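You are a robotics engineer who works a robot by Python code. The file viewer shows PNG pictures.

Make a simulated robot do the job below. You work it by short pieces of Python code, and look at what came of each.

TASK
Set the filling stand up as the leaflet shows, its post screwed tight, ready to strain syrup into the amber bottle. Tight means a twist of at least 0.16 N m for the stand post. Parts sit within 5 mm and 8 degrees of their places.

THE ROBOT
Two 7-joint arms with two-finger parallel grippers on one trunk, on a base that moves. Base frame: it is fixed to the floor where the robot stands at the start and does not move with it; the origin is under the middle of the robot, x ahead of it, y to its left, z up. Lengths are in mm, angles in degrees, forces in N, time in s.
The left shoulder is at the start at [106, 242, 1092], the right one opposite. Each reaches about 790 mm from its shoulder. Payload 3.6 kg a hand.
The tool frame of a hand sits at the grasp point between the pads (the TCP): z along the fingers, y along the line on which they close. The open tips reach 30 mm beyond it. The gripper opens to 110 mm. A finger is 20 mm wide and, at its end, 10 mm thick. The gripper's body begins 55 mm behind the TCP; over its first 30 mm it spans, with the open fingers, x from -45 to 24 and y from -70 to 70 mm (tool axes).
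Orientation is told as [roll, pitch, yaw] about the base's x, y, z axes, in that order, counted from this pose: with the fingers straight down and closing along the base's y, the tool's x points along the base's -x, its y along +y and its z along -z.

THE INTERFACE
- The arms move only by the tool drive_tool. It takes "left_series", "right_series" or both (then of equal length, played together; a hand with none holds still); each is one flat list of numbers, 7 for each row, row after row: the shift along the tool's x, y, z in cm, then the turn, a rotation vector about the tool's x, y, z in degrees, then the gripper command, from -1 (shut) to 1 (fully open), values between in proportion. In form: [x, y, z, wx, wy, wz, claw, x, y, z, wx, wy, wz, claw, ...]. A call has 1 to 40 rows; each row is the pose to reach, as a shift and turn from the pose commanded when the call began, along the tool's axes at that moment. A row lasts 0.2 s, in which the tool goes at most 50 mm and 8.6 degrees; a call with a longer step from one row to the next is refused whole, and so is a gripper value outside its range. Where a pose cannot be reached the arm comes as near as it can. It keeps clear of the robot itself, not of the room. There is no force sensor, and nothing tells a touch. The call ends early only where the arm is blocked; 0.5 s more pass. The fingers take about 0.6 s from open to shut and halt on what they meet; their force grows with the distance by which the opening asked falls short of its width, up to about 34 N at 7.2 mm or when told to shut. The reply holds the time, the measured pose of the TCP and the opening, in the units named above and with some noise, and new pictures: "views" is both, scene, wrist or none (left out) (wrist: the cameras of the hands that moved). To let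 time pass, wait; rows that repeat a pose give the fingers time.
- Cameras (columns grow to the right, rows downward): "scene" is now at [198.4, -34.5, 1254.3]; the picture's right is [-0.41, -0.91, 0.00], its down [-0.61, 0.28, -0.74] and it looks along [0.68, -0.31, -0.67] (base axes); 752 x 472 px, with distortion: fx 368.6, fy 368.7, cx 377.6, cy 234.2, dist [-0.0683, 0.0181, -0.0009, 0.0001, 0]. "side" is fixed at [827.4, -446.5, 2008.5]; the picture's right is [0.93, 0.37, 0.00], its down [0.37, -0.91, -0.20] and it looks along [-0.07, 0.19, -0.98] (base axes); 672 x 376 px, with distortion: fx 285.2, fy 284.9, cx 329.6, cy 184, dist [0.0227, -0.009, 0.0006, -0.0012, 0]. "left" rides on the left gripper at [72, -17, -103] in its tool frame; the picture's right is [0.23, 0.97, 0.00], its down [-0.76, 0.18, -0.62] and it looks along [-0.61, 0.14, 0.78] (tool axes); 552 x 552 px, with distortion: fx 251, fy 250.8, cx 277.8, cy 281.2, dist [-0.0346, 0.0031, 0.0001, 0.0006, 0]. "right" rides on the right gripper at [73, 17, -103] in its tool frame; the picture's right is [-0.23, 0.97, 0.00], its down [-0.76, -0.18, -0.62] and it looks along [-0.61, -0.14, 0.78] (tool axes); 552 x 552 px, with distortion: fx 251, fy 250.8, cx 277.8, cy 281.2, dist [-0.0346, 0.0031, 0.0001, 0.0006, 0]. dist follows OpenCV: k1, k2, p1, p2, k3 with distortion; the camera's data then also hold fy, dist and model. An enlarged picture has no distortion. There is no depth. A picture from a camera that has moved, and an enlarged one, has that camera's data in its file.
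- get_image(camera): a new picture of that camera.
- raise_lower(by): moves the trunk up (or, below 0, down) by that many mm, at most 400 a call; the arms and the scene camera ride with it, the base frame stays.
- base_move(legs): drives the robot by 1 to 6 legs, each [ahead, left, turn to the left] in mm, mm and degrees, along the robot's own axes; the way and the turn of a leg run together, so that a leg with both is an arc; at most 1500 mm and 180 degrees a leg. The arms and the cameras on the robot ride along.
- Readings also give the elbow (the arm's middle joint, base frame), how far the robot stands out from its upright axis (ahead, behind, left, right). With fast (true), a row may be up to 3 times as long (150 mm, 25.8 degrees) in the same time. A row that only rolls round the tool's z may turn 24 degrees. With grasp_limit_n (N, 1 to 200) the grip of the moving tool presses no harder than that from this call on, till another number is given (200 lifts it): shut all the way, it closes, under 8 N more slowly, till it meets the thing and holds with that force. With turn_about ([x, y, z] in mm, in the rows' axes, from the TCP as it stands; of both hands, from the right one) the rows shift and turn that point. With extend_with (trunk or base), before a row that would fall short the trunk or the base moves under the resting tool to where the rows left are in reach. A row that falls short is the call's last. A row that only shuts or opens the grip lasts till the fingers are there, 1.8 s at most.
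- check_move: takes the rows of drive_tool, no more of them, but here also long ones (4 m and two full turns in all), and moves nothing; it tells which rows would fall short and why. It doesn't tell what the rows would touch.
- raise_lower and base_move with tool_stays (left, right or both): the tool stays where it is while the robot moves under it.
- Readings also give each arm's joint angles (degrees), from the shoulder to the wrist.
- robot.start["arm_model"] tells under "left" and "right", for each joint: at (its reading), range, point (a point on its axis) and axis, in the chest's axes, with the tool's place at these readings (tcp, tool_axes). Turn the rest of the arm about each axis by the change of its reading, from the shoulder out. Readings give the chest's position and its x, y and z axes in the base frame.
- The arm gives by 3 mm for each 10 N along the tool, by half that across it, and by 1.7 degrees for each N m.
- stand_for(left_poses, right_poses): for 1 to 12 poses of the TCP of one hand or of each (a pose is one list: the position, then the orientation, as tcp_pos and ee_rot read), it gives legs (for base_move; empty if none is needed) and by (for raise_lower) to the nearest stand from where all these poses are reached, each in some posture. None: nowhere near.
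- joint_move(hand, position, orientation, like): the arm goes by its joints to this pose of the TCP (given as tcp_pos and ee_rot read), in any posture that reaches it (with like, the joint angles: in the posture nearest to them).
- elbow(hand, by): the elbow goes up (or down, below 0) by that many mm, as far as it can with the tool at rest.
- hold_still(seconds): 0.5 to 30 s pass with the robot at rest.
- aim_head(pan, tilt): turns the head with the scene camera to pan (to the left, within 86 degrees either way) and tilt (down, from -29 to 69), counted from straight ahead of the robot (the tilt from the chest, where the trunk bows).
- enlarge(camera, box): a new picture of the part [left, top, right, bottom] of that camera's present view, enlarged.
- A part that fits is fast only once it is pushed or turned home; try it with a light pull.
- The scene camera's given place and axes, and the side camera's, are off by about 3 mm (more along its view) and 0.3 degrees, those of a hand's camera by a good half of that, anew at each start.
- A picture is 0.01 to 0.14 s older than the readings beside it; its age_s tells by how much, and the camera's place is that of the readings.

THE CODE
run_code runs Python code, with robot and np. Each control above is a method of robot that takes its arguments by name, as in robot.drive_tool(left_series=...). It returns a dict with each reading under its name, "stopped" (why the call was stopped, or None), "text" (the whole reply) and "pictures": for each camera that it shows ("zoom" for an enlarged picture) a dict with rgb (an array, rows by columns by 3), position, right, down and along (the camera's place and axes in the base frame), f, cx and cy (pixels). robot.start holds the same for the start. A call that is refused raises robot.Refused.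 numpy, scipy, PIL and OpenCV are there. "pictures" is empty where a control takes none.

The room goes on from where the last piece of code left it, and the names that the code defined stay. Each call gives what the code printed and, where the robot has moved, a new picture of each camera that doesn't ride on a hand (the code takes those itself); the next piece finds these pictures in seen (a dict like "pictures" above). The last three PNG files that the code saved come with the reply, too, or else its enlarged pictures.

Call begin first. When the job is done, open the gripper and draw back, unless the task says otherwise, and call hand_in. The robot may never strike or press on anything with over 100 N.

Request:
begin()

```text
The code runs in /workdir/runs/start0.
clock: 0.0
left_tcp_pos: [527.4, 130.8, 1123.1]
left_ee_rot: [0.0, 0.1, 0.0]
left_width: 110.2
left_joint angles: [137.6, 26.1, -99.0, 82.8, 162.6, -124.2, 100.3]
left_elbow: [351.7, 354.1, 1249.6]
right_tcp_pos: [315.2, -146.9, 1195.4]
right_ee_rot: [0.0, 0.1, 0.0]
right_width: 109.9
right_joint angles: [143.4, 37.7, -71.9, 114.6, -96.4, 142.4, -144.2]
right_elbow: [302.2, -408.8, 1267.9]
trunk travel left (down, up): [-210.0, 554.0]
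robot x, y, heading: [0.3, 2.2, 0.1]
stands out: [582.0, 270.0, 423.0, 480.0]
chest position: [86.3, 0.5, 1096.1]
chest axes: [[0.9706, 0.0, -0.2408], [0.0, 1.0, 0.0], [0.2408, 0.0, 0.9706]]
head pan, tilt: [-24.3, 41.9]
at 0 s; pictures: scene, side
```

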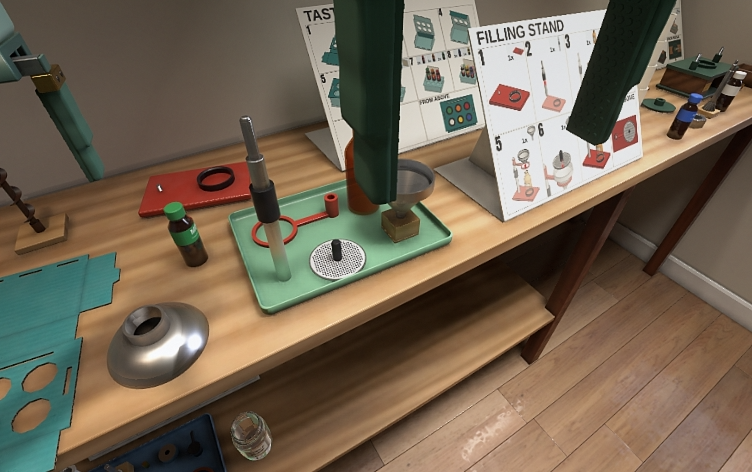

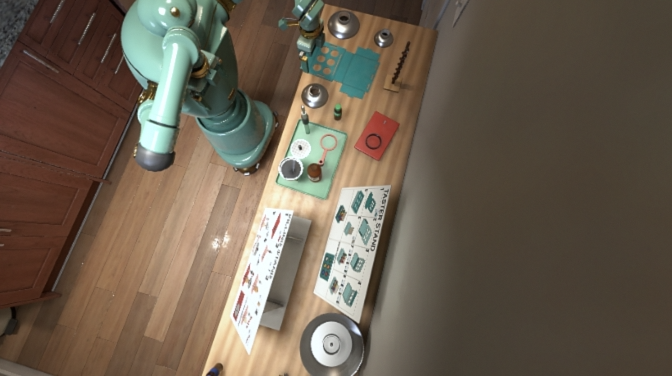

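```python
from PIL import Image
import cv2, json
def save(p,name):
    Image.fromarray(p['rgb']).save(name)
print({k:v for k,v in robot.start.items() if k not in ('pictures','text')})
r=robot.get_image(camera='right'); save(r['pictures']['right'],'r.png')
print({k:v for k,v in r['pictures']['right'].items() if k!='rgb'})
r=robot.get_image(camera='left'); save(r['pictures']['left'],'l.png')
r=robot.enlarge(camera='scene',box=[460,0,660,230]); save(r['pictures']['zoom'],'z.png')
print({k:v for k,v in r['pictures']['zoom'].items() if k!='rgb'}, r['pictures']['zoom']['rgb'].shape)
```

```text
{'stopped': None, 'clock': 0.0, 'left_tcp_pos': [527.4, 130.8, 1123.1], 'left_ee_rot': [0.0, 0.1, 0.0], 'left_width': 110.2, 'left_joint angles': [137.6, 26.1, -99.0, 82.8, 162.6, -124.2, 100.3], 'left_elbow': [351.7, 354.1, 1249.6], 'right_tcp_pos': [315.2, -146.9, 1195.4], 'right_ee_rot': [0.0, 0.1, 0.0], 'right_width': 109.9, 'right_joint angles': [143.4, 37.7, -71.9, 114.6, -96.4, 142.4, -144.2], 'right_elbow': [302.2, -408.8, 1267.9], 'trunk travel left (down, up)': [-210.0, 554.0], 'robot x, y, heading': [0.3, 2.2, 0.1], 'stands out': [582.0, 270.0, 423.0, 480.0], 'chest position': [86.3, 0.5, 1096.1], 'chest axes': [[0.9706, 0.0, -0.2408], [0.0, 1.0, 0.0], [0.2408, 0.0, 0.9706]], 'head pan, tilt': [-24.3, 41.9], 'arm_model': {'left': {'at': [137.64, 26.06, -99.04, 82.85, 162.59, -124.19, 100.33], 'range': [[-66.0, 170.0], [-23.0, 147.0], [-147.0, 147.0], [2.0, 144.0], [-164.0, 164.0], [-164.0, 164.0], [-172.0, 172.0]], 'point': [[19.3, 173.7, 0.1], [19.3, 241.7, 0.1], [75.9, 282.9, 62.3], [219.9, 352.9, 213.6], [280.2, 292.8, 259.3], [374.3, 131.1, 317.3], [387.6, 131.1, 263.9]], 'axis': [[0.0, -1.0, 0.0], [-0.7393, 0.0, 0.6733], [-0.6049, -0.4393, -0.6642], [0.6837, 0.1411, -0.716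], [-0.4804, 0.8256, -0.296], [-0.9475, 0.1548, 0.2798], [-0.2413, 0.0001, 0.9705]], 'slides': [False, False, False, False, False, False, False], 'tcp': [420.1, 131.1, 132.9], 'tool_axes': [[-0.9705, -0.0006, -0.2413], [-0.0006, 1.0, -0.0003], [0.2413, -0.0001, -0.9705]]}, 'right': {'at': [143.45, 37.71, -71.9, 114.63, -96.41, 142.43, -144.19], 'range': [[-66.0, 170.0], [-23.0, 147.0], [-147.0, 147.0], [2.0, 144.0], [-164.0, 164.0], [-164.0, 164.0], [-172.0, 172.0]], 'point': [[19.3, -173.7, 0.1], [19.3, -241.7, 0.2], [63.3, -298.9, 59.7], [169.0, -410.6, 217.5], [172.6, -331.2, 272.5], [151.3, -147.4, 336.7], [164.5, -147.4, 283.4]], 'axis': [[0.0, -1.0, 0.0], [0.8037, 0.0, -0.5951], [0.4707, -0.6117, 0.6358], [-0.877, -0.2458, 0.4129], [-0.1086, 0.9384, 0.3279], [-0.3724, 0.702, -0.6071], [0.2399, 0.0003, -0.9708]], 'slides': [False, False, False, False, False, False, False], 'tcp': [196.9, -147.4, 152.3], 'tool_axes': [[-0.9708, -0.0006, -0.2399], [-0.0007, 1.0, 0.0001], [0.2399, 0.0003, -0.9708]]}}}
{'position': array([ 243.1, -129.2, 1301. ]), 'right': array([ 2.278e-01,  9.737e-01, -8.000e-04]), 'down': array([ 0.7617, -0.1777,  0.623 ]), 'along': array([ 0.6065, -0.1426, -0.7822]), 'f': 251.0, 'cx': 277.8, 'cy': 281.2, 'fy': 250.8, 'dist': array([-0.0346,  0.0031,  0.0001,  0.0006,  0.    ]), 'model': 'radial', 'age_s': 0.019}
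{'position': array([ 198.4,  -34.5, 1254.3]), 'right': array([-4.119e-01, -9.112e-01,  2.000e-04]), 'down': array([-0.6087,  0.275 , -0.7442]), 'along': array([ 0.6781, -0.3067, -0.6679]), 'f': 717.1, 'cx': 5.8, 'cy': 479.5, 'age_s': 0.038} (472, 752, 3)
at 0 s; pictures: r.png, l.png, z.png
```

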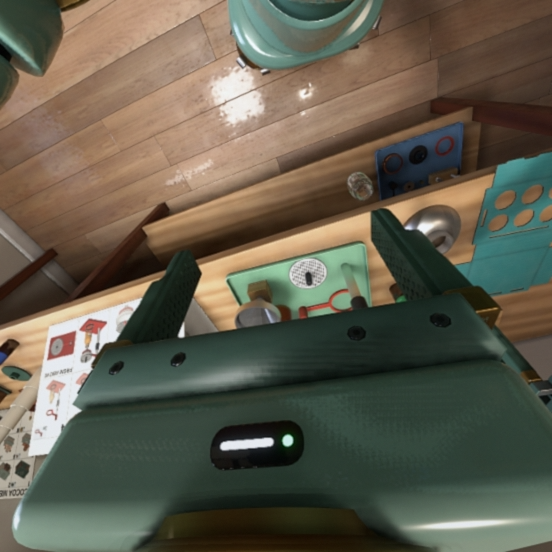

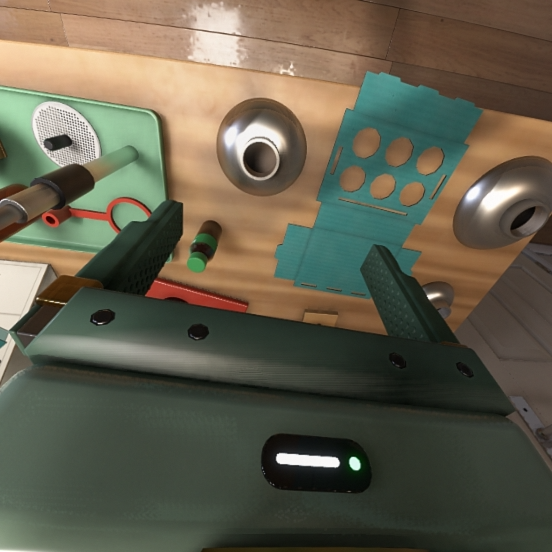

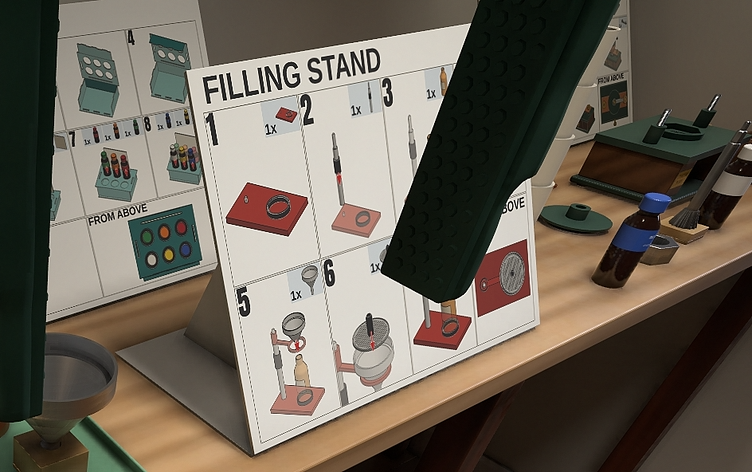

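```python
from scipy.spatial.transform import Rotation as Rot
R0=np.diag([-1.,1,-1])
def rpy2R(e): return Rot.from_euler('xyz',e,degrees=True).as_matrix()@R0
def R2rpy(R): return Rot.from_matrix(R@R0.T).as_euler('xyz',degrees=True)
S=dict(robot.start)
GR={'left':1.0,'right':1.0}
def upd(r):
    for k,v in r.items():
        if k not in('pictures','text'): S[k]=v
    return r
def pose(h): return np.array(S[h+'_tcp_pos'],float), rpy2R(S[h+'_ee_rot'])
def st(h=None):
    for hh in ([h] if h else ['left','right']):
        print(hh,S[hh+'_tcp_pos'],S[hh+'_ee_rot'],'w',S[hh+'_width'],'q',S[hh+'_joint angles'],'el',S[hh+'_elbow'])
    print(' t',S['clock'],'stopped',S['stopped'],'base',S['robot x, y, heading'],'trunk',S['trunk travel left (down, up)'])
def rows_for(h,wps,step=40,rstep=8,grip=None,p0=None,Rs=None):
    # wps: list of (pos,R[,grip]); linear interpolation
    if p0 is None: p0,Rs=pose(h)
    g=GR[h] if grip is None else grip
    rows=[];pc,Rc=p0,Rs
    for w in wps:
        p=np.array(w[0],float) if w[0] is not None else pc
        R=w[1] if w[1] is not None else Rc
        if np.shape(R)==(3,): R=rpy2R(R)
        if len(w)>2: g=w[2]
        rv=Rot.from_matrix(Rc.T@R).as_rotvec()
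        n=int(max(1,np.ceil(np.linalg.norm(p-pc)/step),np.ceil(np.degrees(np.linalg.norm(rv))/rstep)))
        for i in range(1,n+1):
            pi=pc+(p-pc)*i/n; Ri=Rc@Rot.from_rotvec(rv*i/n).as_matrix()
            rows.append(list(Rs.T@(pi-p0)/10)+list(Rot.from_matrix(Rs.T@Ri).as_rotvec(degrees=True))+[g])
        pc,Rc=p,R
    return rows,g
def flat(rows): return [float(x) for r in rows for x in r]
def go(h,wps,step=40,rstep=8,grip=None,quiet=False,**kw):
    rows,g=rows_for(h,wps,step,rstep,grip)
    assert len(rows)<=40,len(rows)
    r=upd(robot.drive_tool(**{h+'_series':flat(rows)},**kw)); GR[h]=g
    if not quiet: st(h)
    return r
def chk(h,wps,step=40,rstep=8):
    rows,g=rows_for(h,wps,step,rstep)
    r=robot.check_move(**{h+'_series':flat(rows)}); print(r['text']); return r
def pic(cam,name=None):
    r=robot.get_image(camera=cam); p=r['pictures'][cam]
    if name: save(p,name)
    return p
def zoom(cam,box,name=None):
    r=robot.enlarge(camera=cam,box=[int(b) for b in box]); p=r['pictures']['zoom']
    if name: save(p,name)
    return p
def ray(p,u,v):
    K=np.array([[p['f'],0,p['cx']],[0,p.get('fy',p['f']),p['cy']],[0,0,1.]])
    if 'dist' in p and p['dist'] is not None:
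        x,y=cv2.undistortPoints(np.array([[[u,v]]],float),K,np.array(p['dist'],float))[0,0]
    else: x,y=(u-K[0,2])/K[0,0],(v-K[1,2])/K[1,1]
    d=np.array(p['right'])*x+np.array(p['down'])*y+np.array(p['along'])
    return np.array(p['position'],float),d/np.linalg.norm(d)
def onz(p,u,v,z):
    o,d=ray(p,u,v); return o+d*(z-o[2])/d[2]
def tri(*obs):
    A=np.zeros((3,3));b=np.zeros(3);rs=[]
    for p,u,v in obs:
        o,d=ray(p,u,v);M=np.eye(3)-np.outer(d,d);A+=M;b+=M@o;rs.append((o,M))
    X=np.linalg.solve(A,b)
    return np.round(X,1),np.round([np.linalg.norm(M@(X-o)) for o,M in rs],1)
def proj(p,X):
    X=np.atleast_2d(np.array(X,float))-np.array(p['position'])
    c=np.stack([X@np.array(p['right']),X@np.array(p['down']),X@np.array(p['along'])],1)
    K=np.array([[p['f'],0,p['cx']],[0,p.get('fy',p['f']),p['cy']],[0,0,1.]])
    d=np.array(p['dist'],float) if 'dist' in p and p['dist'] is not None else np.zeros(5)
    return cv2.projectPoints(c,np.zeros(3),np.zeros(3),K,d)[0][:,0,:]
P0=robot.start['pictures']
chk('right',[([300,-300,1330],[0,0,0])])
chk('right',[([300,-150,1380],[0,0,0])])
```

```text
right hand would fall short: row 3, 4, 5, 6 (row 3: joint 1, 7 at its end (1 is at the shoulder); short by 12.0 mm and 0.0 degrees; another posture of the arm reaches the last pose; with extend_with the robot looks for a place from which the rows are in reach)
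right hand would fall short: row 4, 5 (row 4: joint 1, 7 at its end (1 is at the shoulder); short by 39.0 mm and 0.0 degrees; the last pose is in reach with the trunk moved by 100.0 mm; with extend_with the robot looks for a place from which the rows are in reach)
at 0 s; pictures: scene, side
```

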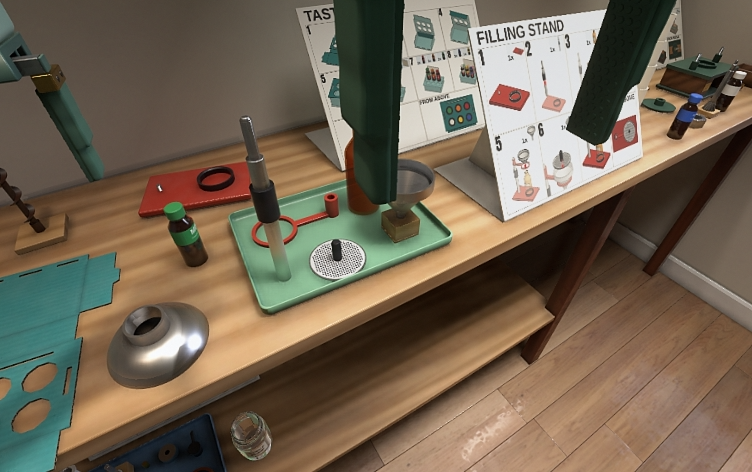

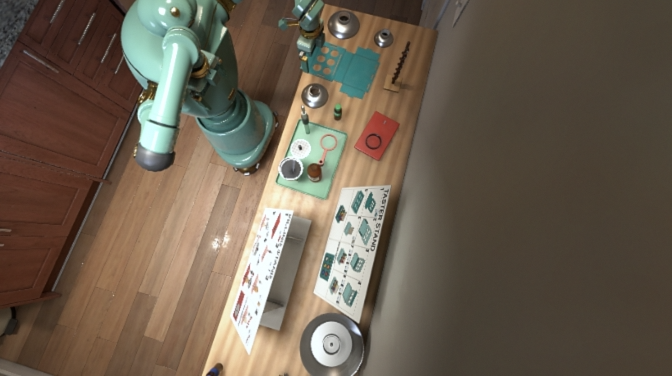

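```python
sc,sd=P0['scene'],P0['side']
print('cap',tri((sc,174,209),(sd,339,107)))
print('posttop',tri((sc,245,118),(sd,303,107)))
print('strainer',tri((sc,337,260),(sd,301,148)))
print('base ring',tri((sc,216,177),(sd,373,141)))
print('leaf TL',tri((sc,469,28),(sd,294,210)))
print('leaf BL',tri((sc,502,220),(sd,265,208)))
print('leaf BR',tri((sc,642,157),(sd,232,319)))
z1=zoom('side',[270,90,410,210],'z1.png')
z2=zoom('scene',[200,100,460,320],'z2.png')
z3=zoom('scene',[125,140,265,230],'z3.png')
```

```text
cap (array([663.9,  58. , 953.5]), array([0.8, 0.8]))
posttop (array([ 571.3,  -56.9, 1097.6]), array([0.2, 0.2]))
strainer (array([ 569.4, -133.6,  863.6]), array([2.7, 2.7]))
base ring (array([840.1,   2.8, 884.9]), array([0.2, 0.2]))
leaf TL (array([ 686.7, -399.1, 1126.3]), array([2.9, 2.9]))
leaf BL (array([ 538. , -416.7,  866.7]), array([1.9, 1.9]))
leaf BR (array([ 592.4, -842.5,  859.4]), array([3.3, 3.3]))
at 0 s; pictures: z1.png, z2.png, z3.png
```

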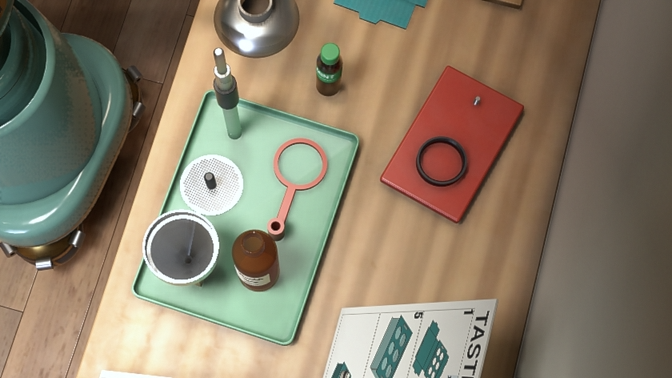

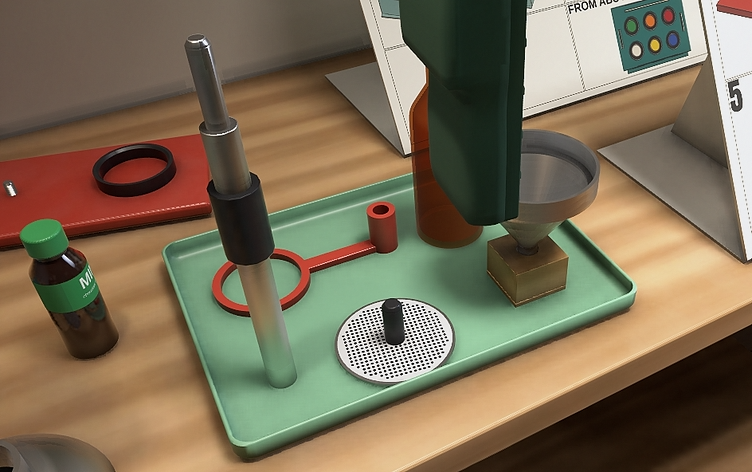

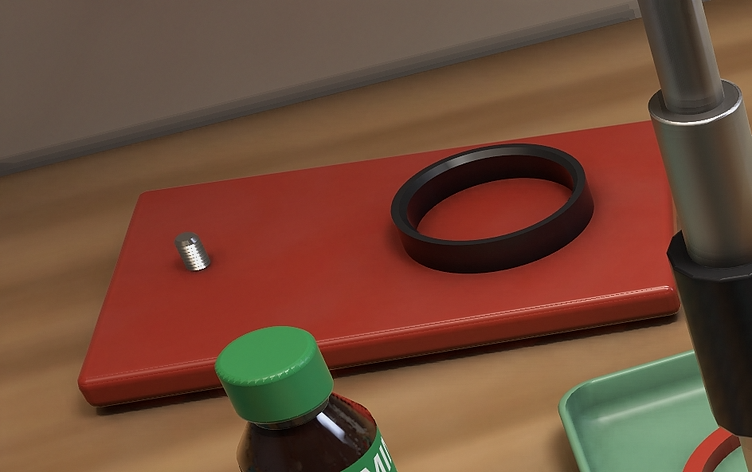

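```python
chk('right',[([200,-380,1120],[0,0,0])])
chk('right',[([220,-380,1050],[0,0,0])])
chk('right',[([220,-380,1100],[0,0,-45])])
```

```text
right hand would fall short: row 5, 6, 7 (row 5: joint 1, 7 at its end (1 is at the shoulder); short by 19.0 mm and 0.0 degrees; another posture of the arm reaches the last pose; with extend_with the robot looks for a place from which the rows are in reach)
right hand would fall short: row 6, 7, 8 (row 6: joint 1, 4, 7 at its end (1 is at the shoulder); short by 10.0 mm and 0.0 degrees; the last pose is in reach with the trunk moved by -50.0 mm; with extend_with the robot looks for a place from which the rows are in reach)
right hand would fall short: row 6, 7 (row 6: joint 1, 6 at its end (1 is at the shoulder); short by 27.0 mm and 4.0 degrees; another posture of the arm reaches the last pose; with extend_with the robot looks for a place from which the rows are in reach)
at 0 s; pictures: scene, side
```

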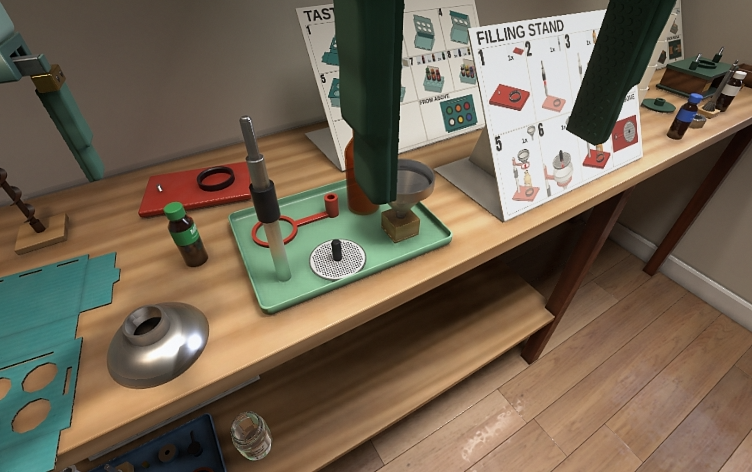

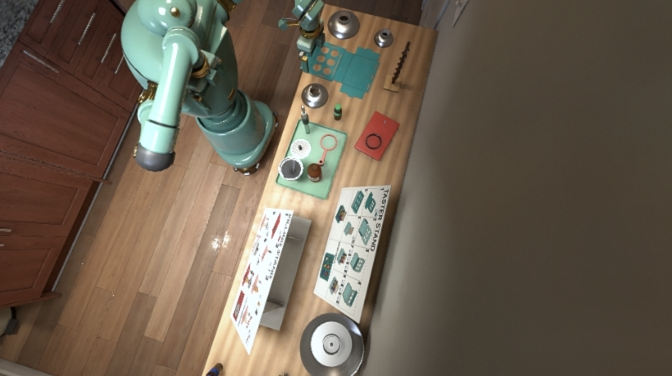

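```python
AM=robot.start['arm_model']
def fk_chest(h,q):
    m=AM[h];R=np.eye(3);t=np.zeros(3);pts=[];axs=[]
    for i in range(7):
        a=np.array(m['axis'][i]);a/=np.linalg.norm(a);p=np.array(m['point'][i])
        pts.append(R@p+t);axs.append(R@a)
        Ri=Rot.from_rotvec(a*np.radians(q[i]-m['at'][i])).as_matrix()
        t=R@(p-Ri@p)+t;R=R@Ri
    return R@np.array(m['tcp'])+t,R@np.array(m['tool_axes']).T,np.array(pts),np.array(axs)
def chest(): return np.array(S['chest position']),np.array(S['chest axes']).T
def fk(h,q,ch=None):
    c,C=ch or chest();p,R,pts,axs=fk_chest(h,q)
    return C@p+c,C@R,pts@C.T+c,axs@C.T
for h in('left','right'):
    p,R,pts,axs=fk(h,S[h+'_joint angles']);print(p,R2rpy(R));print(np.round(pts))
    print(np.round(fk_chest(h,[0]*7)[2]),np.round(fk_chest(h,[0]*7)[3],2),np.round(fk_chest(h,[0]*7)[0]),np.round(fk_chest(h,[0]*7)[1],2))
chk('right',[([430,-80,1250],[0,0,0])])
```

```text
[ 526.24943132  131.81492185 1123.98493013] [-0.08054458 -0.00706263  0.05555703]
[[ 105.  174. 1092.]
 [ 105.  242. 1092.]
 [ 175.  283. 1138.]
 [ 351.  354. 1250.]
 [ 421.  294. 1280.]
 [ 526.  132. 1314.]
 [ 526.  132. 1259.]]
[[  19.  174.    0.]
 [  19.  242.    0.]
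 [  19.  242.  -94.]
 [  49.  242. -312.]
 [  20.  242. -404.]
 [  20.  242. -600.]
 [  20.  242. -655.]] [[ 0.   -1.    0.  ]
 [ 1.    0.    0.  ]
 [-0.    0.    1.  ]
 [ 0.   -1.    0.  ]
 [-0.    0.    1.  ]
 [-0.   -0.87  0.5 ]
 [-0.    0.    1.  ]] [  20.  242. -790.] [[-1. -0.  0.]
 [-0.  1. -0.]
 [-0. -0. -1.]]
[ 314.27792121 -146.7867569  1196.41796954] [0.04742271 0.09846824 0.0537768 ]
[[ 105. -173. 1092.]
 [ 105. -241. 1092.]
 [ 162. -298. 1139.]
 [ 303. -410. 1266.]
 [ 320. -331. 1319.]
 [ 315. -147. 1386.]
 [ 315. -147. 1331.]]
[[  19. -174.    0.]
 [  19. -242.    0.]
 [  19. -242.  -94.]
 [  49. -242. -312.]
 [  20. -242. -404.]
 [  20. -242. -600.]
 [  20. -242. -655.]] [[ 0.   -1.    0.  ]
 [-1.    0.   -0.  ]
 [ 0.   -0.   -1.  ]
 [-0.   -1.   -0.  ]
 [ 0.    0.   -1.  ]
 [ 0.   -0.87 -0.5 ]
 [ 0.   -0.   -1.  ]] [  20. -242. -790.] [[-1.  0.  0.]
 [ 0.  1. -0.]
 [-0. -0. -1.]]
every row is in reach
at 0 s; pictures: scene, side
```

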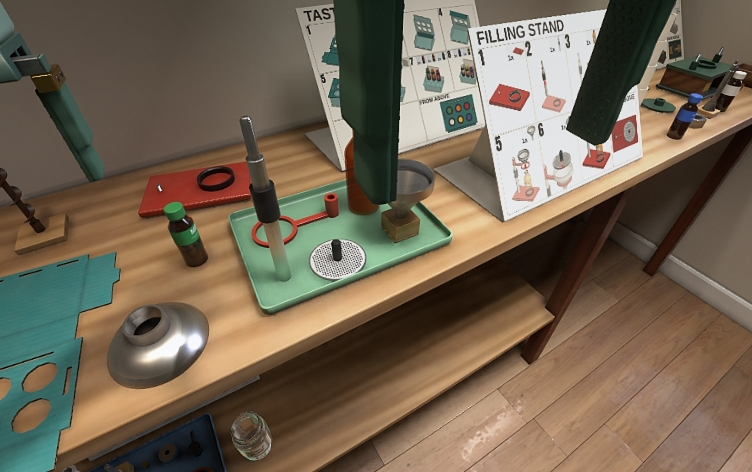

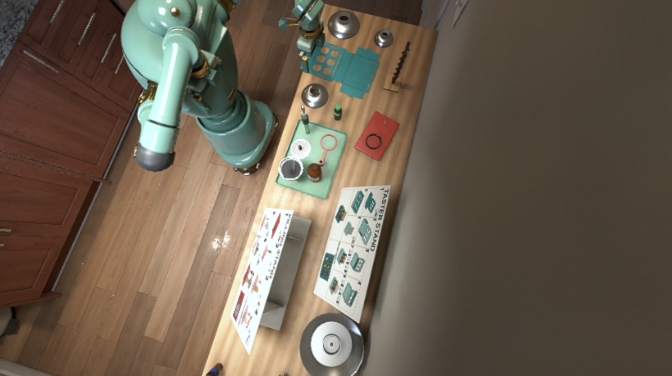

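```python
go('right',[([430,-80,1250],[0,0,0])])
upd(robot.aim_head(pan=-50,tilt=25))
sc=pic('scene')
c=proj(sc,[[686,-399,1126],[538,-417,867],[592,-842,860],[740,-825,1126]]);print(c)
x0,y0=c.min(0)-8;x1,y1=c.max(0)+8
zoom('scene',[x0,y0,x1,y1],'z1.png')
```

```text
right [428.5, -79.1, 1252.5] [0.0, 0.1, 0.0] w 109.9 q [151.9, 18.3, -90.8, 77.7, -104.7, 145.8, -170.6] el [313.0, -314.2, 1316.5]
 t 1.9 stopped None base [0.3, 2.2, 0.1] trunk [-210.0, 554.0]
[[269.0778015  169.31309414]
 [348.42103355 331.32419225]
 [448.21032221 241.63441277]
 [401.20804242 131.19405563]]
at 3 s; pictures: scene, side, z1.png
```

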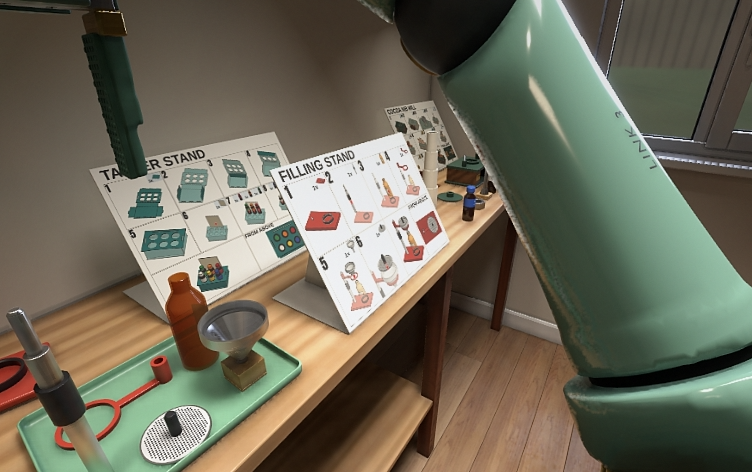

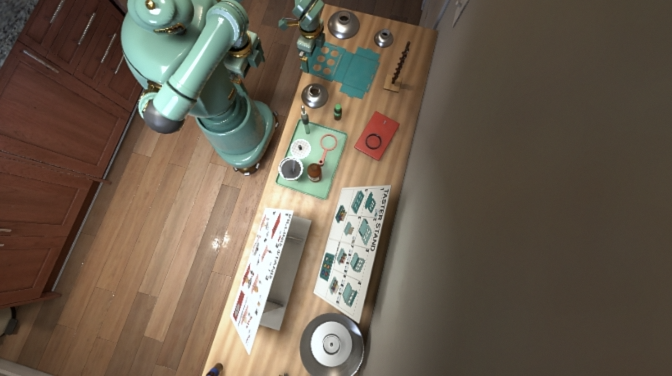

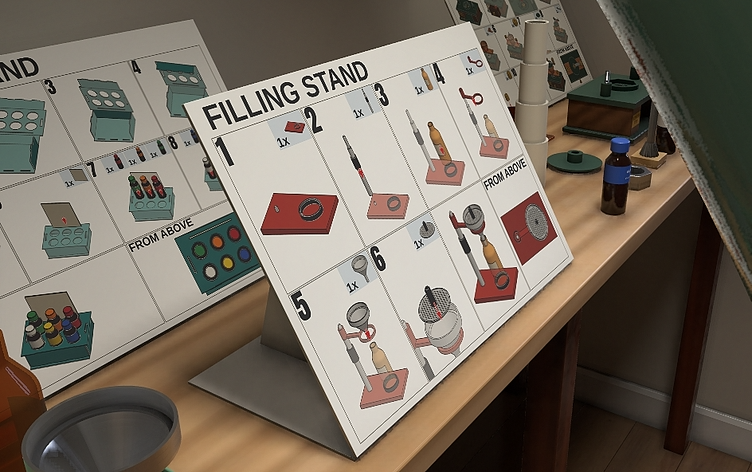

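```python
# corners in zoomed picture
zz=zoom('scene',[x0,y0,x1,y1])
cs=[(183,103),(468,21),(575,259),(357,459)]
# leaflet plane via 3D corners
TL=np.array([686.7,-399.1,1126.3]);BL=np.array([538,-416.7,866.7]);BR=np.array([592.4,-842.5,862.])
n=np.cross(BR-BL,TL-BL);n/=np.linalg.norm(n)
def onplane(p,u,v,P,n):
    o,d=ray(p,u,v);return o+d*((P-o)@n)/(d@n)
C3=np.array([onplane(zz,u,v,BL,n) for u,v in cs]);print(C3)
def rect(p,a0,a1,b0,b1,W,H):
    a,b=np.meshgrid(np.linspace(a0,a1,W),np.linspace(b0,b1,H))
    X=(C3[0]*((1-a)*(1-b))[...,None]+C3[1]*(a*(1-b))[...,None]+C3[2]*(a*b)[...,None]+C3[3]*((1-a)*b)[...,None])
    uv=proj(p,X.reshape(-1,3)).reshape(H,W,2).astype(np.float32)
    return cv2.remap(p['rgb'],uv[...,0],uv[...,1],cv2.INTER_CUBIC)
def P3(a,b): return C3[0]*(1-a)*(1-b)+C3[1]*a*(1-b)+C3[2]*a*b+C3[3]*(1-a)*b
def panel(a0,a1,b0,b1,W,H):
    c=proj(sc,[P3(a,b) for a in(a0,a1) for b in(b0,b1)])
    z=zoom('scene',[*(c.min(0)-2),*(c.max(0)+2)])
    return rect(z,a0,a1,b0,b1,W,H)
top=np.hstack([panel(i/4,(i+1)/4,.1,.56,400,520) for i in range(4)])
bot=np.hstack([panel(i/4,(i+1)/4,.54,1,400,520) for i in range(4)])
Image.fromarray(top).save('top.png');Image.fromarray(bot).save('bot.png')
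```

```text
[[ 685.91668239 -399.61963602 1124.8340409 ]
 [ 742.51156889 -826.47128474 1123.66345919]
 [ 590.43109569 -850.36927696  856.80182743]
 [ 535.59952129 -417.04366394  862.49552091]]
at 3 s; pictures: top.png, bot.png
```

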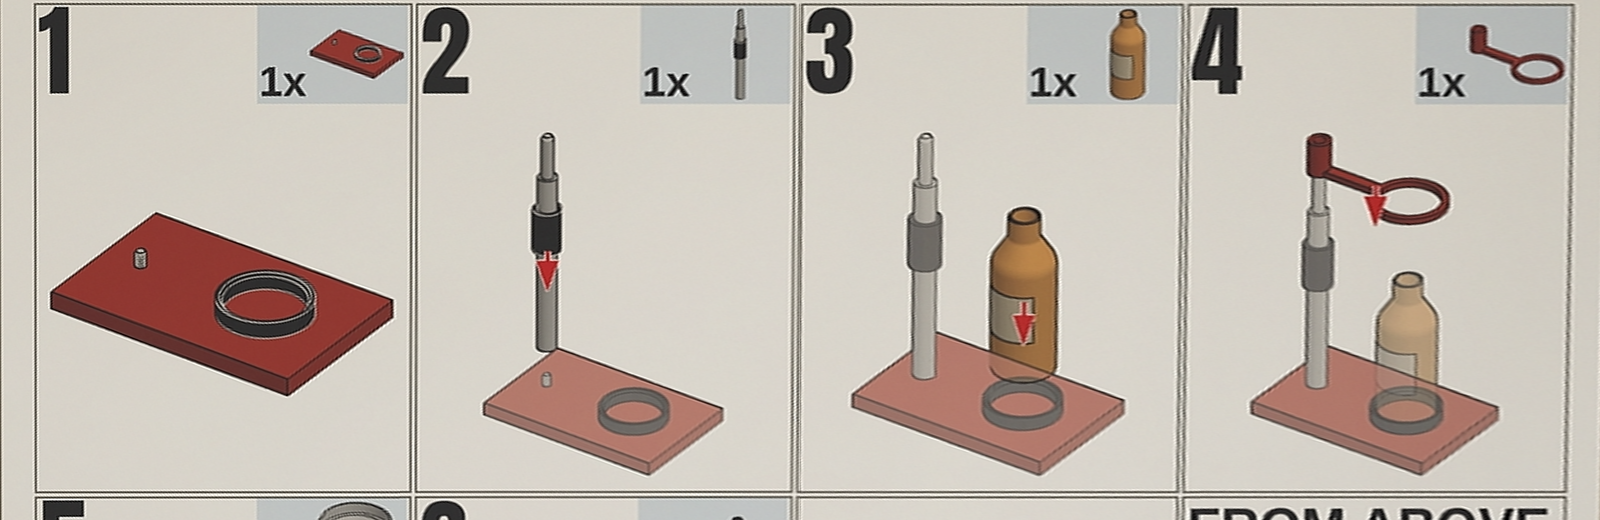

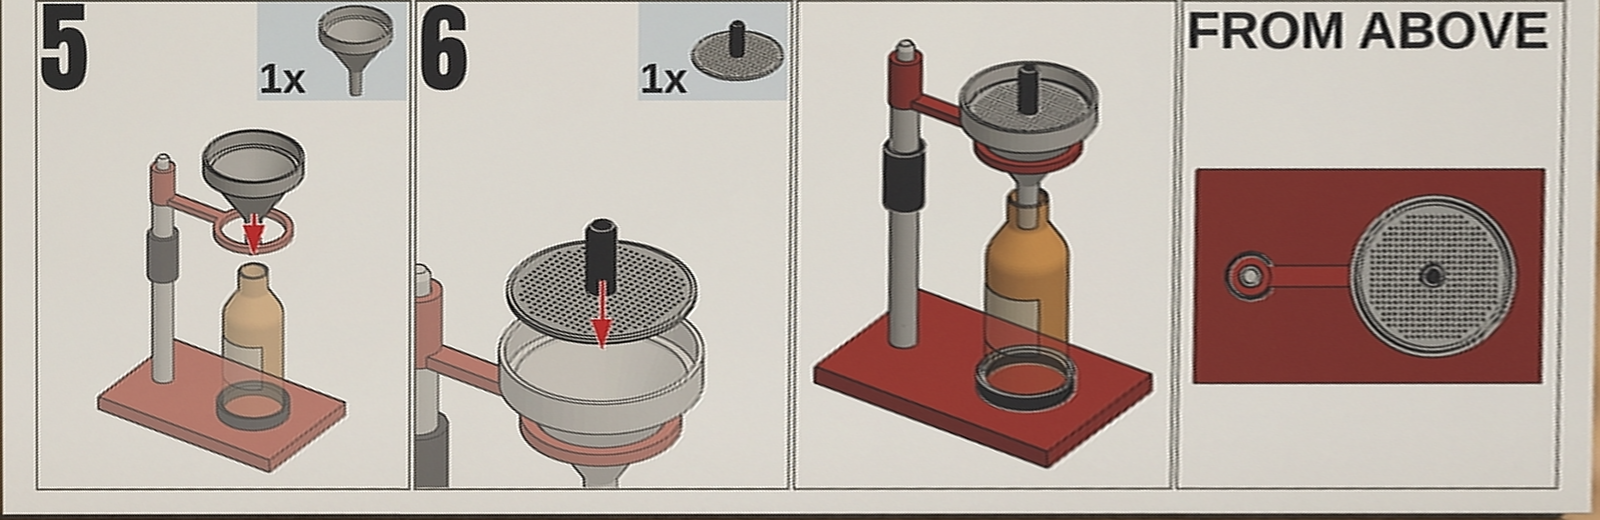

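```python
upd(robot.aim_head(pan=-5,tilt=32))
sc=pic('scene');sd=pic('side')
print({k:v for k,v in sc.items() if k!='rgb'})
rr=pic('right','r.png')
s0=P0['scene']
for u,v in[(60,455),(300,352),(560,215),(700,140)]: print('edge',onz(s0,u,v,860).round())
```

```text
{'position': array([ 211.4,   -7.9, 1269.2]), 'right': array([-8.880e-02, -9.961e-01,  1.000e-04]), 'down': array([-0.5295,  0.0471, -0.847 ]), 'along': array([ 0.8437, -0.0752, -0.5316]), 'f': 368.6, 'cx': 377.6, 'cy': 234.2, 'fy': 368.7, 'dist': array([-0.0683,  0.0181, -0.0009,  0.0001,  0.    ]), 'model': 'radial', 'age_s': 0.042}
edge [429. 208. 860.]
edge [445. -45. 860.]
edge [ 514. -523.  860.]
edge [  588. -1057.   860.]
at 5 s; pictures: scene, side, r.png
```

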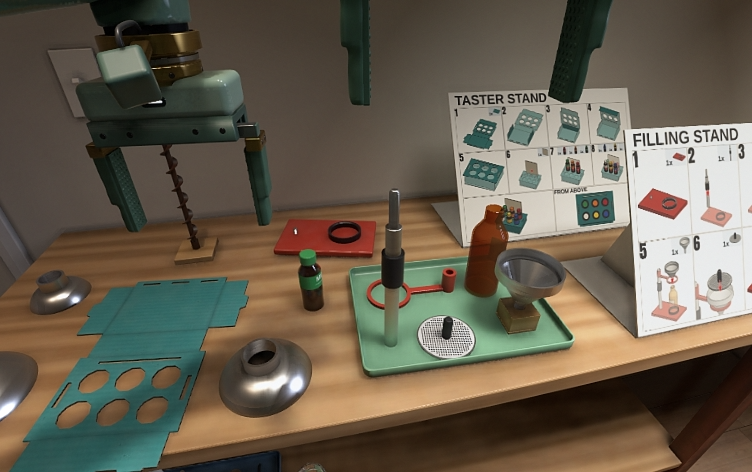

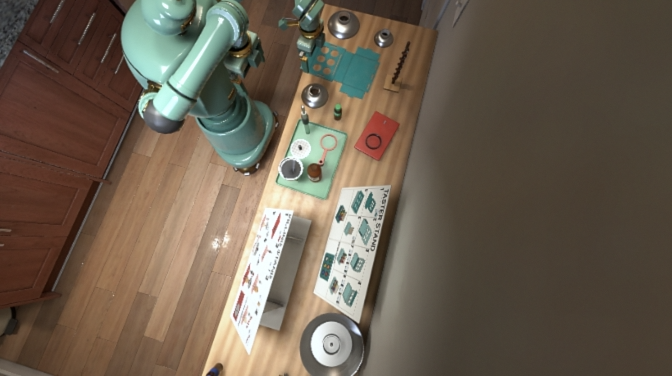

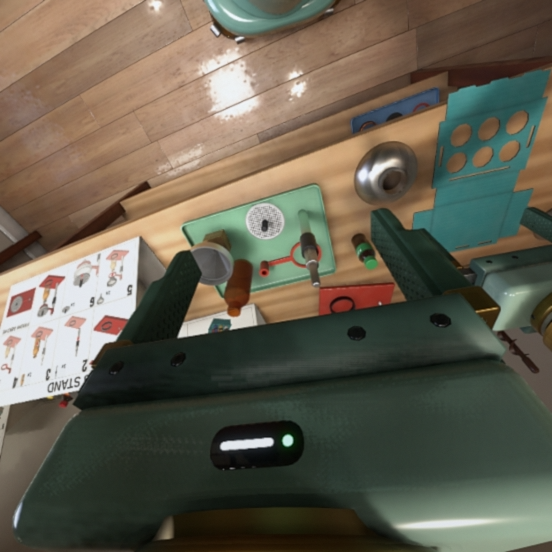

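```python
Z={}
Z['post_sc']=zoom('scene',[330,180,460,356],'z1.png')
Z['tray_sd']=zoom('side',[268,98,368,203],'z2.png')
Z['base_sd']=zoom('side',[340,105,420,165],'z3.png')
for k,v in Z.items(): print(k,v['f'],v['rgb'].shape)
```

```text
post_sc 978.7 (472, 752, 3)
tray_sd 1025.2 (378, 672, 3)
base_sd 1797.2 (378, 672, 3)
at 5 s; pictures: z1.png, z2.png, z3.png
```

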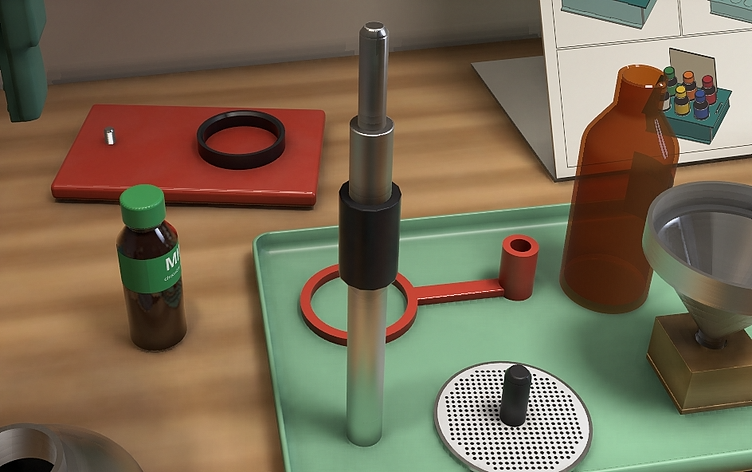

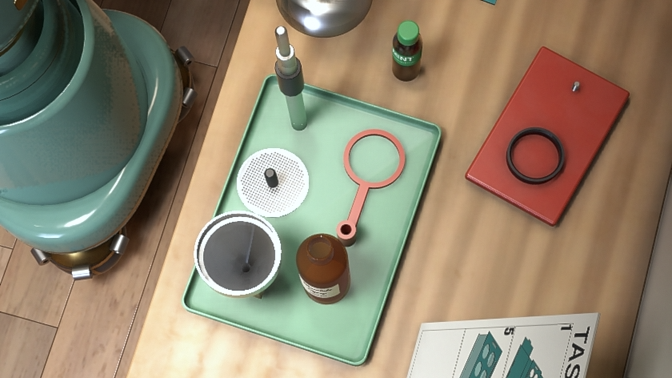

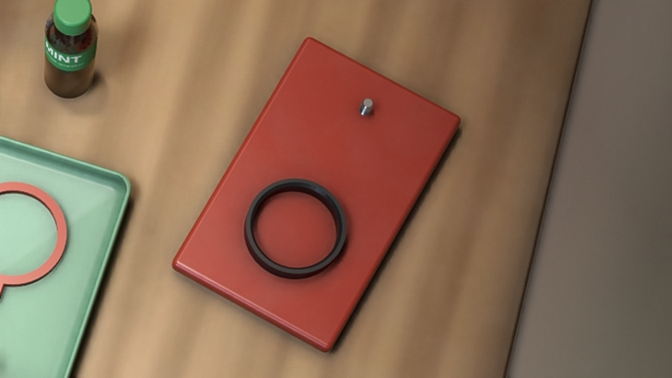

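```python
Z['base_sc']=zoom('scene',[265,200,390,275],'z1.png')
Z['bot_sc']=zoom('scene',[440,198,590,340],'z2.png')
Z['ring_sc']=zoom('scene',[355,260,495,365],'z3.png')
```

```text
at 5 s; pictures: z1.png, z2.png, z3.png
```

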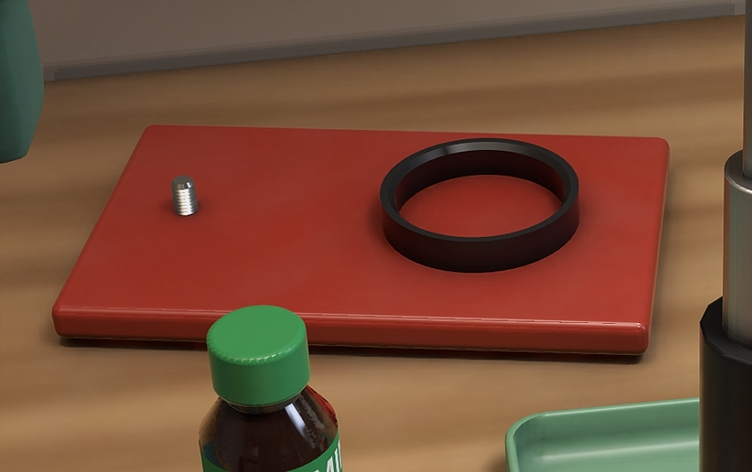

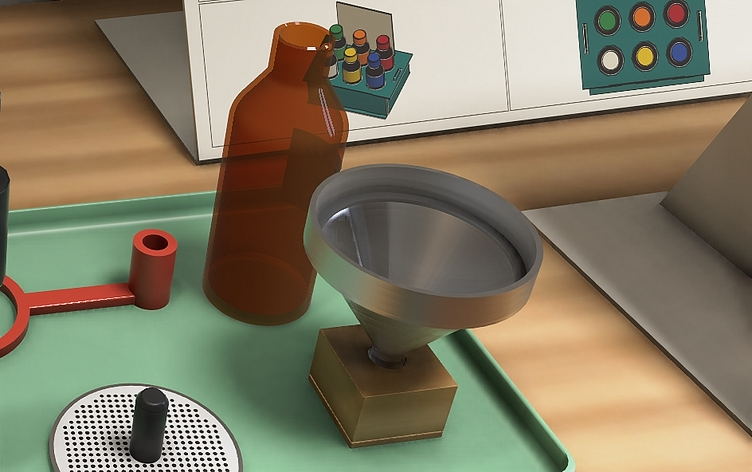

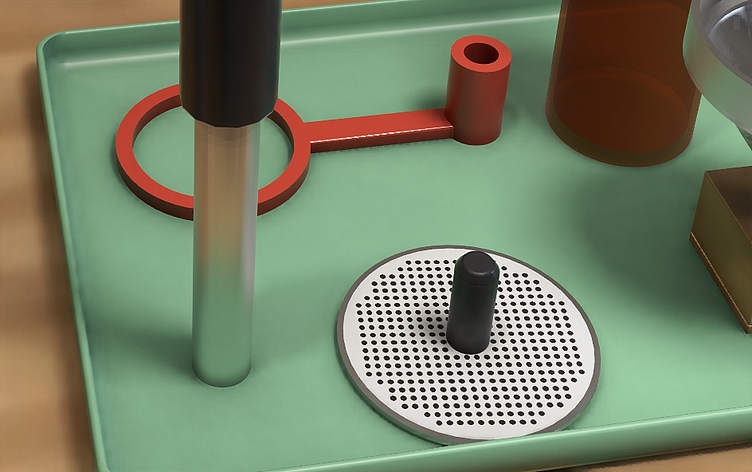

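```python
ps,ts,bsd,bsc,bo,rs=[Z[k] for k in('post_sc','tray_sd','base_sd','base_sc','bot_sc','ring_sc')]
print('post top',tri((ps,374,26),(ts,281,30)))
print('post shoulder',tri((ps,372.5,125),(ts,286,55)))
print('post bottom',tri((rs,222,368),(ts,299,123)))
print('stud top',tri((bsc,183,181),(bsd,367.5,103)))
print('stud bottom',tri((bsc,187,208),(bsd,366,110)))
print('ring top',tri((bsc,479,188),(bsd,296,226)))
for a,b in[((53,310),(308,38)),((148,126),(461,118)),((669,140),(329,349)),((648,323),(172,264))]: print('corner',tri((bsc,*a),(bsd,*b)))
print('bottle top',tri((bo,303,36),(ts,320,248)))
print('funnel top',tri((bo,426,231),(ts,237,253)))
print('sleeve top',tri((rs,481,53),(ts,346,229.5)))
print('armring top',tri((rs,213,145),(ts,375,158)))
print('knob top',tri((rs,477,263),(ts,269.5,173)))
print('strainer',tri((rs,469,340),(ts,273,182)))
def wid(p,u0,u1,v,X):
    d=(np.array(X)-p['position'])@p['along']; return abs(u1-u0)*d/p['f']
def zat(p,u,v,xy):
    o,d=ray(p,u,v);t=((np.array(xy)-o[:2])@d[:2])/(d[:2]@d[:2]);return o+d*t
PX=[571,-57]
for nm,v,u0,u1 in[('top',40,360,389),('sh',125,350,395),('sl top',195,339,402),('sl bot',274,339,398),('bot',434,347,381)]:
    X=zat(ps,(u0+u1)/2,v,PX);print(nm,X.round(1),wid(ps,u0,u1,v,X).round(1))
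```

```text
post top (array([ 569.8,  -57. , 1099.6]), array([1.3, 1.3]))
post shoulder (array([ 571.6,  -58.5, 1051.3]), array([0.5, 0.5]))
post bottom (array([568.5, -56.8, 861.3]), array([1.9, 1.9]))
stud top (array([856.7, 102.1, 885.9]), array([0.7, 0.7]))
stud bottom (array([857.8, 102.3, 874.7]), array([0.9, 0.9]))
ring top (array([842.3,   3. , 886.5]), array([0.6, 0.6]))
corner (array([803.6, 138.8, 871.9]), array([0.3, 0.3]))
corner (array([919.2, 122.3, 872.5]), array([0.5, 0.5]))
corner (array([891.7, -64.2, 873.3]), array([1.4, 1.4]))
corner (array([775.5, -48.2, 875. ]), array([0.8, 0.8]))
bottle top (array([ 674. , -222.2, 1013.1]), array([1., 1.]))
funnel top (array([ 587.5, -250.1,  966.4]), array([2., 2.]))
sleeve top (array([ 675.1, -165.8,  898.3]), array([1.3, 1.3]))
armring top (array([669.3, -65.4, 866.8]), array([1.9, 1.9]))
knob top (array([ 569.5, -137.1,  899.4]), array([1.3, 1.3]))
strainer (array([ 569.3, -137.1,  865.6]), array([2.3, 2.3]))
top [ 570.8  -58.6 1092.2] 11.9
sh [ 570.7  -58.8 1051.6] 19.4
sl top [ 570.8  -58.8 1014.7] 28.5
sl bot [570.7 -58.8 968.8] 28.1
bot [570.7 -58.8 858.2] 18.3
at 5 s; pictures: none, as the robot has not moved
```

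```python
r=robot.stand_for(left_poses=[[857,102,1075,0,0,0],[857,102,1120,0,0,0],[571,-58,1050,0,0,0],[571,-58,1120,0,0,0]]);print(r['text'])
r=robot.stand_for(left_poses=[[857,102,1075,0,0,0],[857,102,1120,0,0,0],[571,-58,1050,0,0,0]],right_poses=[[820,-40,900,0,-30,0]]);print(r['text'])
r=robot.stand_for(right_poses=[[857,102,1075,0,0,0],[857,102,1120,0,0,0],[571,-58,1050,0,0,0]]);print(r['text'])
r=robot.stand_for(right_poses=[[842,3,1130,0,0,0],[842,3,1050,0,0,0],[570,-137,900,0,0,0]]);print(r['text'])
upd(robot.aim_head(pan=0,tilt=62))
```

```text
legs: [[225.0, 0.0, 0.0], [0.0, 0.0, -30.0]]
by: 0.0
legs: [[225.0, 75.0, 0.0], [0.0, 0.0, -15.0]]
by: 0.0
legs: [[225.0, 300.0, 0.0], [0.0, 0.0, 30.0]]
by: 100.0
legs: [[225.0, 75.0, 0.0], [0.0, 0.0, 30.0]]
by: 200.0
at 6 s; pictures: scene, side
```

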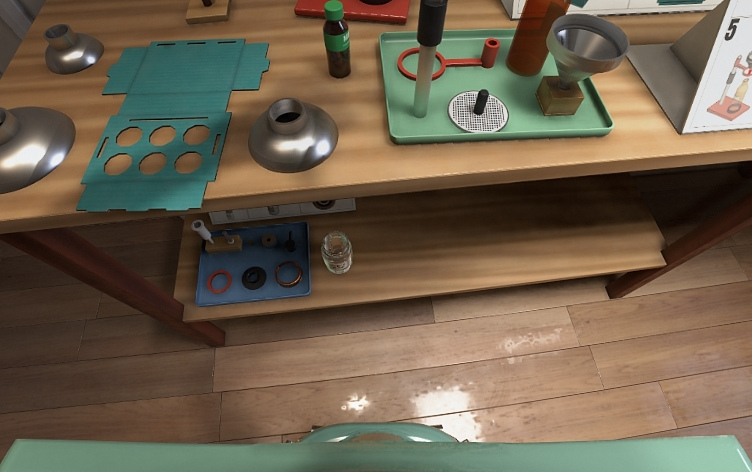

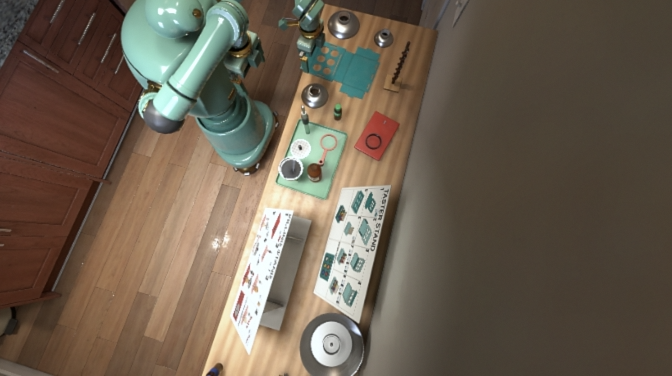

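```python
sc2=seen['scene']
print('leg foot L',onz(sc2,217,345,0).round(),'leg foot R',onz(sc2,612,297,0).round())
print('shelf corner R',tri((sc2,665,265),(P0['scene'],553,317)))
for u,v in[(0,222),(300,183),(500,165),(740,152)]: print('edge',onz(sc2,u,v,858).round())
print('robot front',[onz(sc2,378,423,z).round() for z in(100,200,300)])
r=upd(robot.raise_lower(by=150));print(r['text'])
```

```text
leg foot L [427. 531.   0.] leg foot R [ 588. -833.    0.]
shelf corner R (array([ 589.8, -828.6,  283.5]), array([1.2, 1.2]))
edge [401. 463. 858.]
edge [456.  96. 858.]
edge [ 484. -157.  858.]
edge [ 511. -498.  858.]
robot front [array([197.,  -1., 100.]), array([196.,  -1., 200.]), array([195.,  -1., 300.])]
clock: 8.4
left_tcp_pos: [528.0, 131.6, 1272.9]
left_ee_rot: [0.0, 0.0, 0.0]
left_width: 110.2
left_joint angles: [129.6, 19.2, -106.4, 67.7, 162.8, -121.8, 88.0]
left_elbow: [312.8, 316.7, 1404.2]
right_tcp_pos: [392.7, -80.0, 1427.3]
right_ee_rot: [0.6, -4.4, -0.6]
right_width: 109.9
right_joint angles: [152.5, 16.2, -102.2, 72.9, -94.1, 137.0, -172.3]
right_elbow: [227.0, -300.3, 1498.6]
trunk travel left (down, up): [-360.0, 404.0]
robot x, y, heading: [0.4, 2.2, 0.1]
stands out: [581.0, 270.0, 393.0, 374.0]
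chest position: [36.9, 0.3, 1244.2]
chest axes: [[0.9949, 0.0, -0.101], [0.0, 1.0, -0.0001], [0.101, 0.0001, 0.9949]]
head pan, tilt: [0.0, 61.9]
the right hand was carried 37.0 mm aside
at 8 s; pictures: scene, side
```

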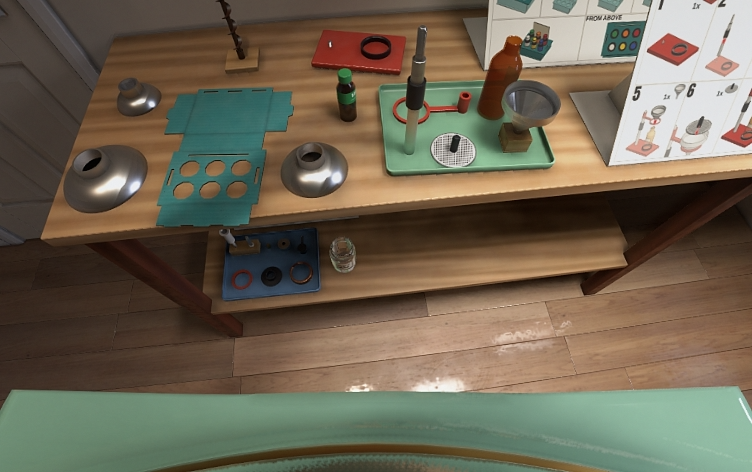

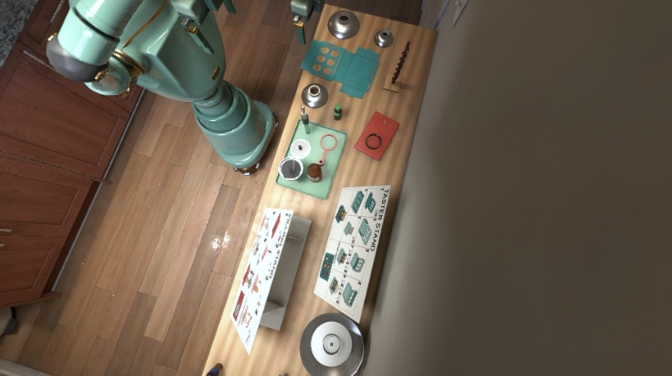

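```python
from scipy.optimize import least_squares
def chest_at(x,y,hd,h):
    pit=np.radians(13.93-0.0543*h);Rz=Rot.from_euler('z',hd,degrees=True).as_matrix()
    return np.array([x,y,0])+Rz@np.array([86.0-0.33*h,-1.8,1096+h*0.987]),Rz@Rot.from_rotvec([0,pit,0]).as_matrix()
LIM={h:np.array(AM[h]['range']) for h in AM}
def ik(h,p,R,q0,ch=None,w=0.02):
    if np.shape(R)==(3,): R=rpy2R(R)
    ch=ch or chest();lo,hi=LIM[h].T;q0=np.clip(np.array(q0,float),lo+1,hi-1)
    def f(q):
        pp,RR,_,_=fk(h,q,ch)
        return np.r_[pp-p,Rot.from_matrix(RR@R.T).as_rotvec(degrees=True)*3,w*(q-q0)]
    s=least_squares(f,q0,bounds=(lo,hi),max_nfev=60)
    return s.x,np.linalg.norm(s.fun[:6])
def iks(h,p,R,ch=None,n=12,seed=0):
    rng=np.random.default_rng(seed);lo,hi=LIM[h].T;out=[]
    for i in range(n):
        q,e=ik(h,np.array(p,float),R,lo+(hi-lo)*rng.uniform(.15,.85,7),ch,w=0.005)
        if e<1: out.append((np.min(np.minimum(q-lo,hi-q)),q))
    out.sort(key=lambda a:-a[0])
    for m,q in out[:6]: print('  ',q.round(),'margin',round(m),'elbow',fk(h,q,ch)[2][3].round())
    return [q for m,q in out]
print(chest_at(0.4,2.2,0.1,150),chest())
for stand in[(215,0,-15,100),(215,40,-10,100),(215,0,-25,150)]:
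    ch=chest_at(*stand);print(stand)
    for P in[(857,102,1065),(857,102,1120),(571,-58,1050),(571,-58,1120)]:
        q,e=ik('left',np.array(P),[0,0,stand[2]],S['left_joint angles'],ch);print(' ',P,q.round(),round(e,1),fk('left',q,ch)[2][3].round())
```

```text
(array([3.69030860e+01, 4.63707227e-01, 1.24405000e+03]), array([[ 9.94905616e-01, -1.74532837e-03,  1.00795681e-01],
       [ 1.73643964e-03,  9.99998477e-01,  1.75921829e-04],
       [-1.00795835e-01,  0.00000000e+00,  9.94907131e-01]])) (array([3.6900e+01, 3.0000e-01, 1.2442e+03]), array([[ 9.949e-01,  0.000e+00,  1.010e-01],
       [ 0.000e+00,  1.000e+00,  1.000e-04],
       [-1.010e-01, -1.000e-04,  9.949e-01]]))
(215, 0, -15, 100)
  (857, 102, 1065) [ 114.   35. -106.   70.  138. -107.   67.] 0.0 [ 642.  296. 1257.]
  (857, 102, 1120) [ 119.   33. -105.   66.  145. -115.   69.] 0.0 [ 637.  288. 1282.]
  (571, -58, 1050) [ 122.   20. -103.  119.  133.  -90.  121.] 0.0 [ 639.  216. 1305.]
  (571, -58, 1120) [ 132.   20. -102.  115.  147.  -93.  116.] 0.0 [ 613.  225. 1356.]
(215, 40, -10, 100)
  (857, 102, 1065) [ 113.   19. -107.   56.  142. -106.   68.] 0.0 [ 633.  285. 1258.]
  (857, 102, 1120) [ 117.   17. -106.   51.  148. -114.   70.] 0.0 [ 627.  276. 1283.]
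  (571, -58, 1050) [ 122.    6. -104.  106.  136.  -88.  120.] 0.0 [ 614.  219. 1311.]
  (571, -58, 1120) [ 132.    7. -102.  103.  149.  -92.  116.] 0.0 [ 590.  227. 1360.]
(215, 0, -25, 150)
  (857, 102, 1065) [ 109.   51. -108.   79.  131. -101.   58.] 0.0 [ 656.  308. 1283.]
  (857, 102, 1120) [ 114.   51. -107.   78.  137. -110.   61.] 0.0 [ 653.  307. 1304.]
  (571, -58, 1050) [ 111.   31. -106.  126.  123.  -91.  119.] 0.0 [ 673.  204. 1307.]
  (571, -58, 1120) [ 123.   32. -105.  125.  137.  -93.  116.] 0.0 [ 656.  214. 1362.]
at 8 s; pictures: none, as the robot has not moved
```

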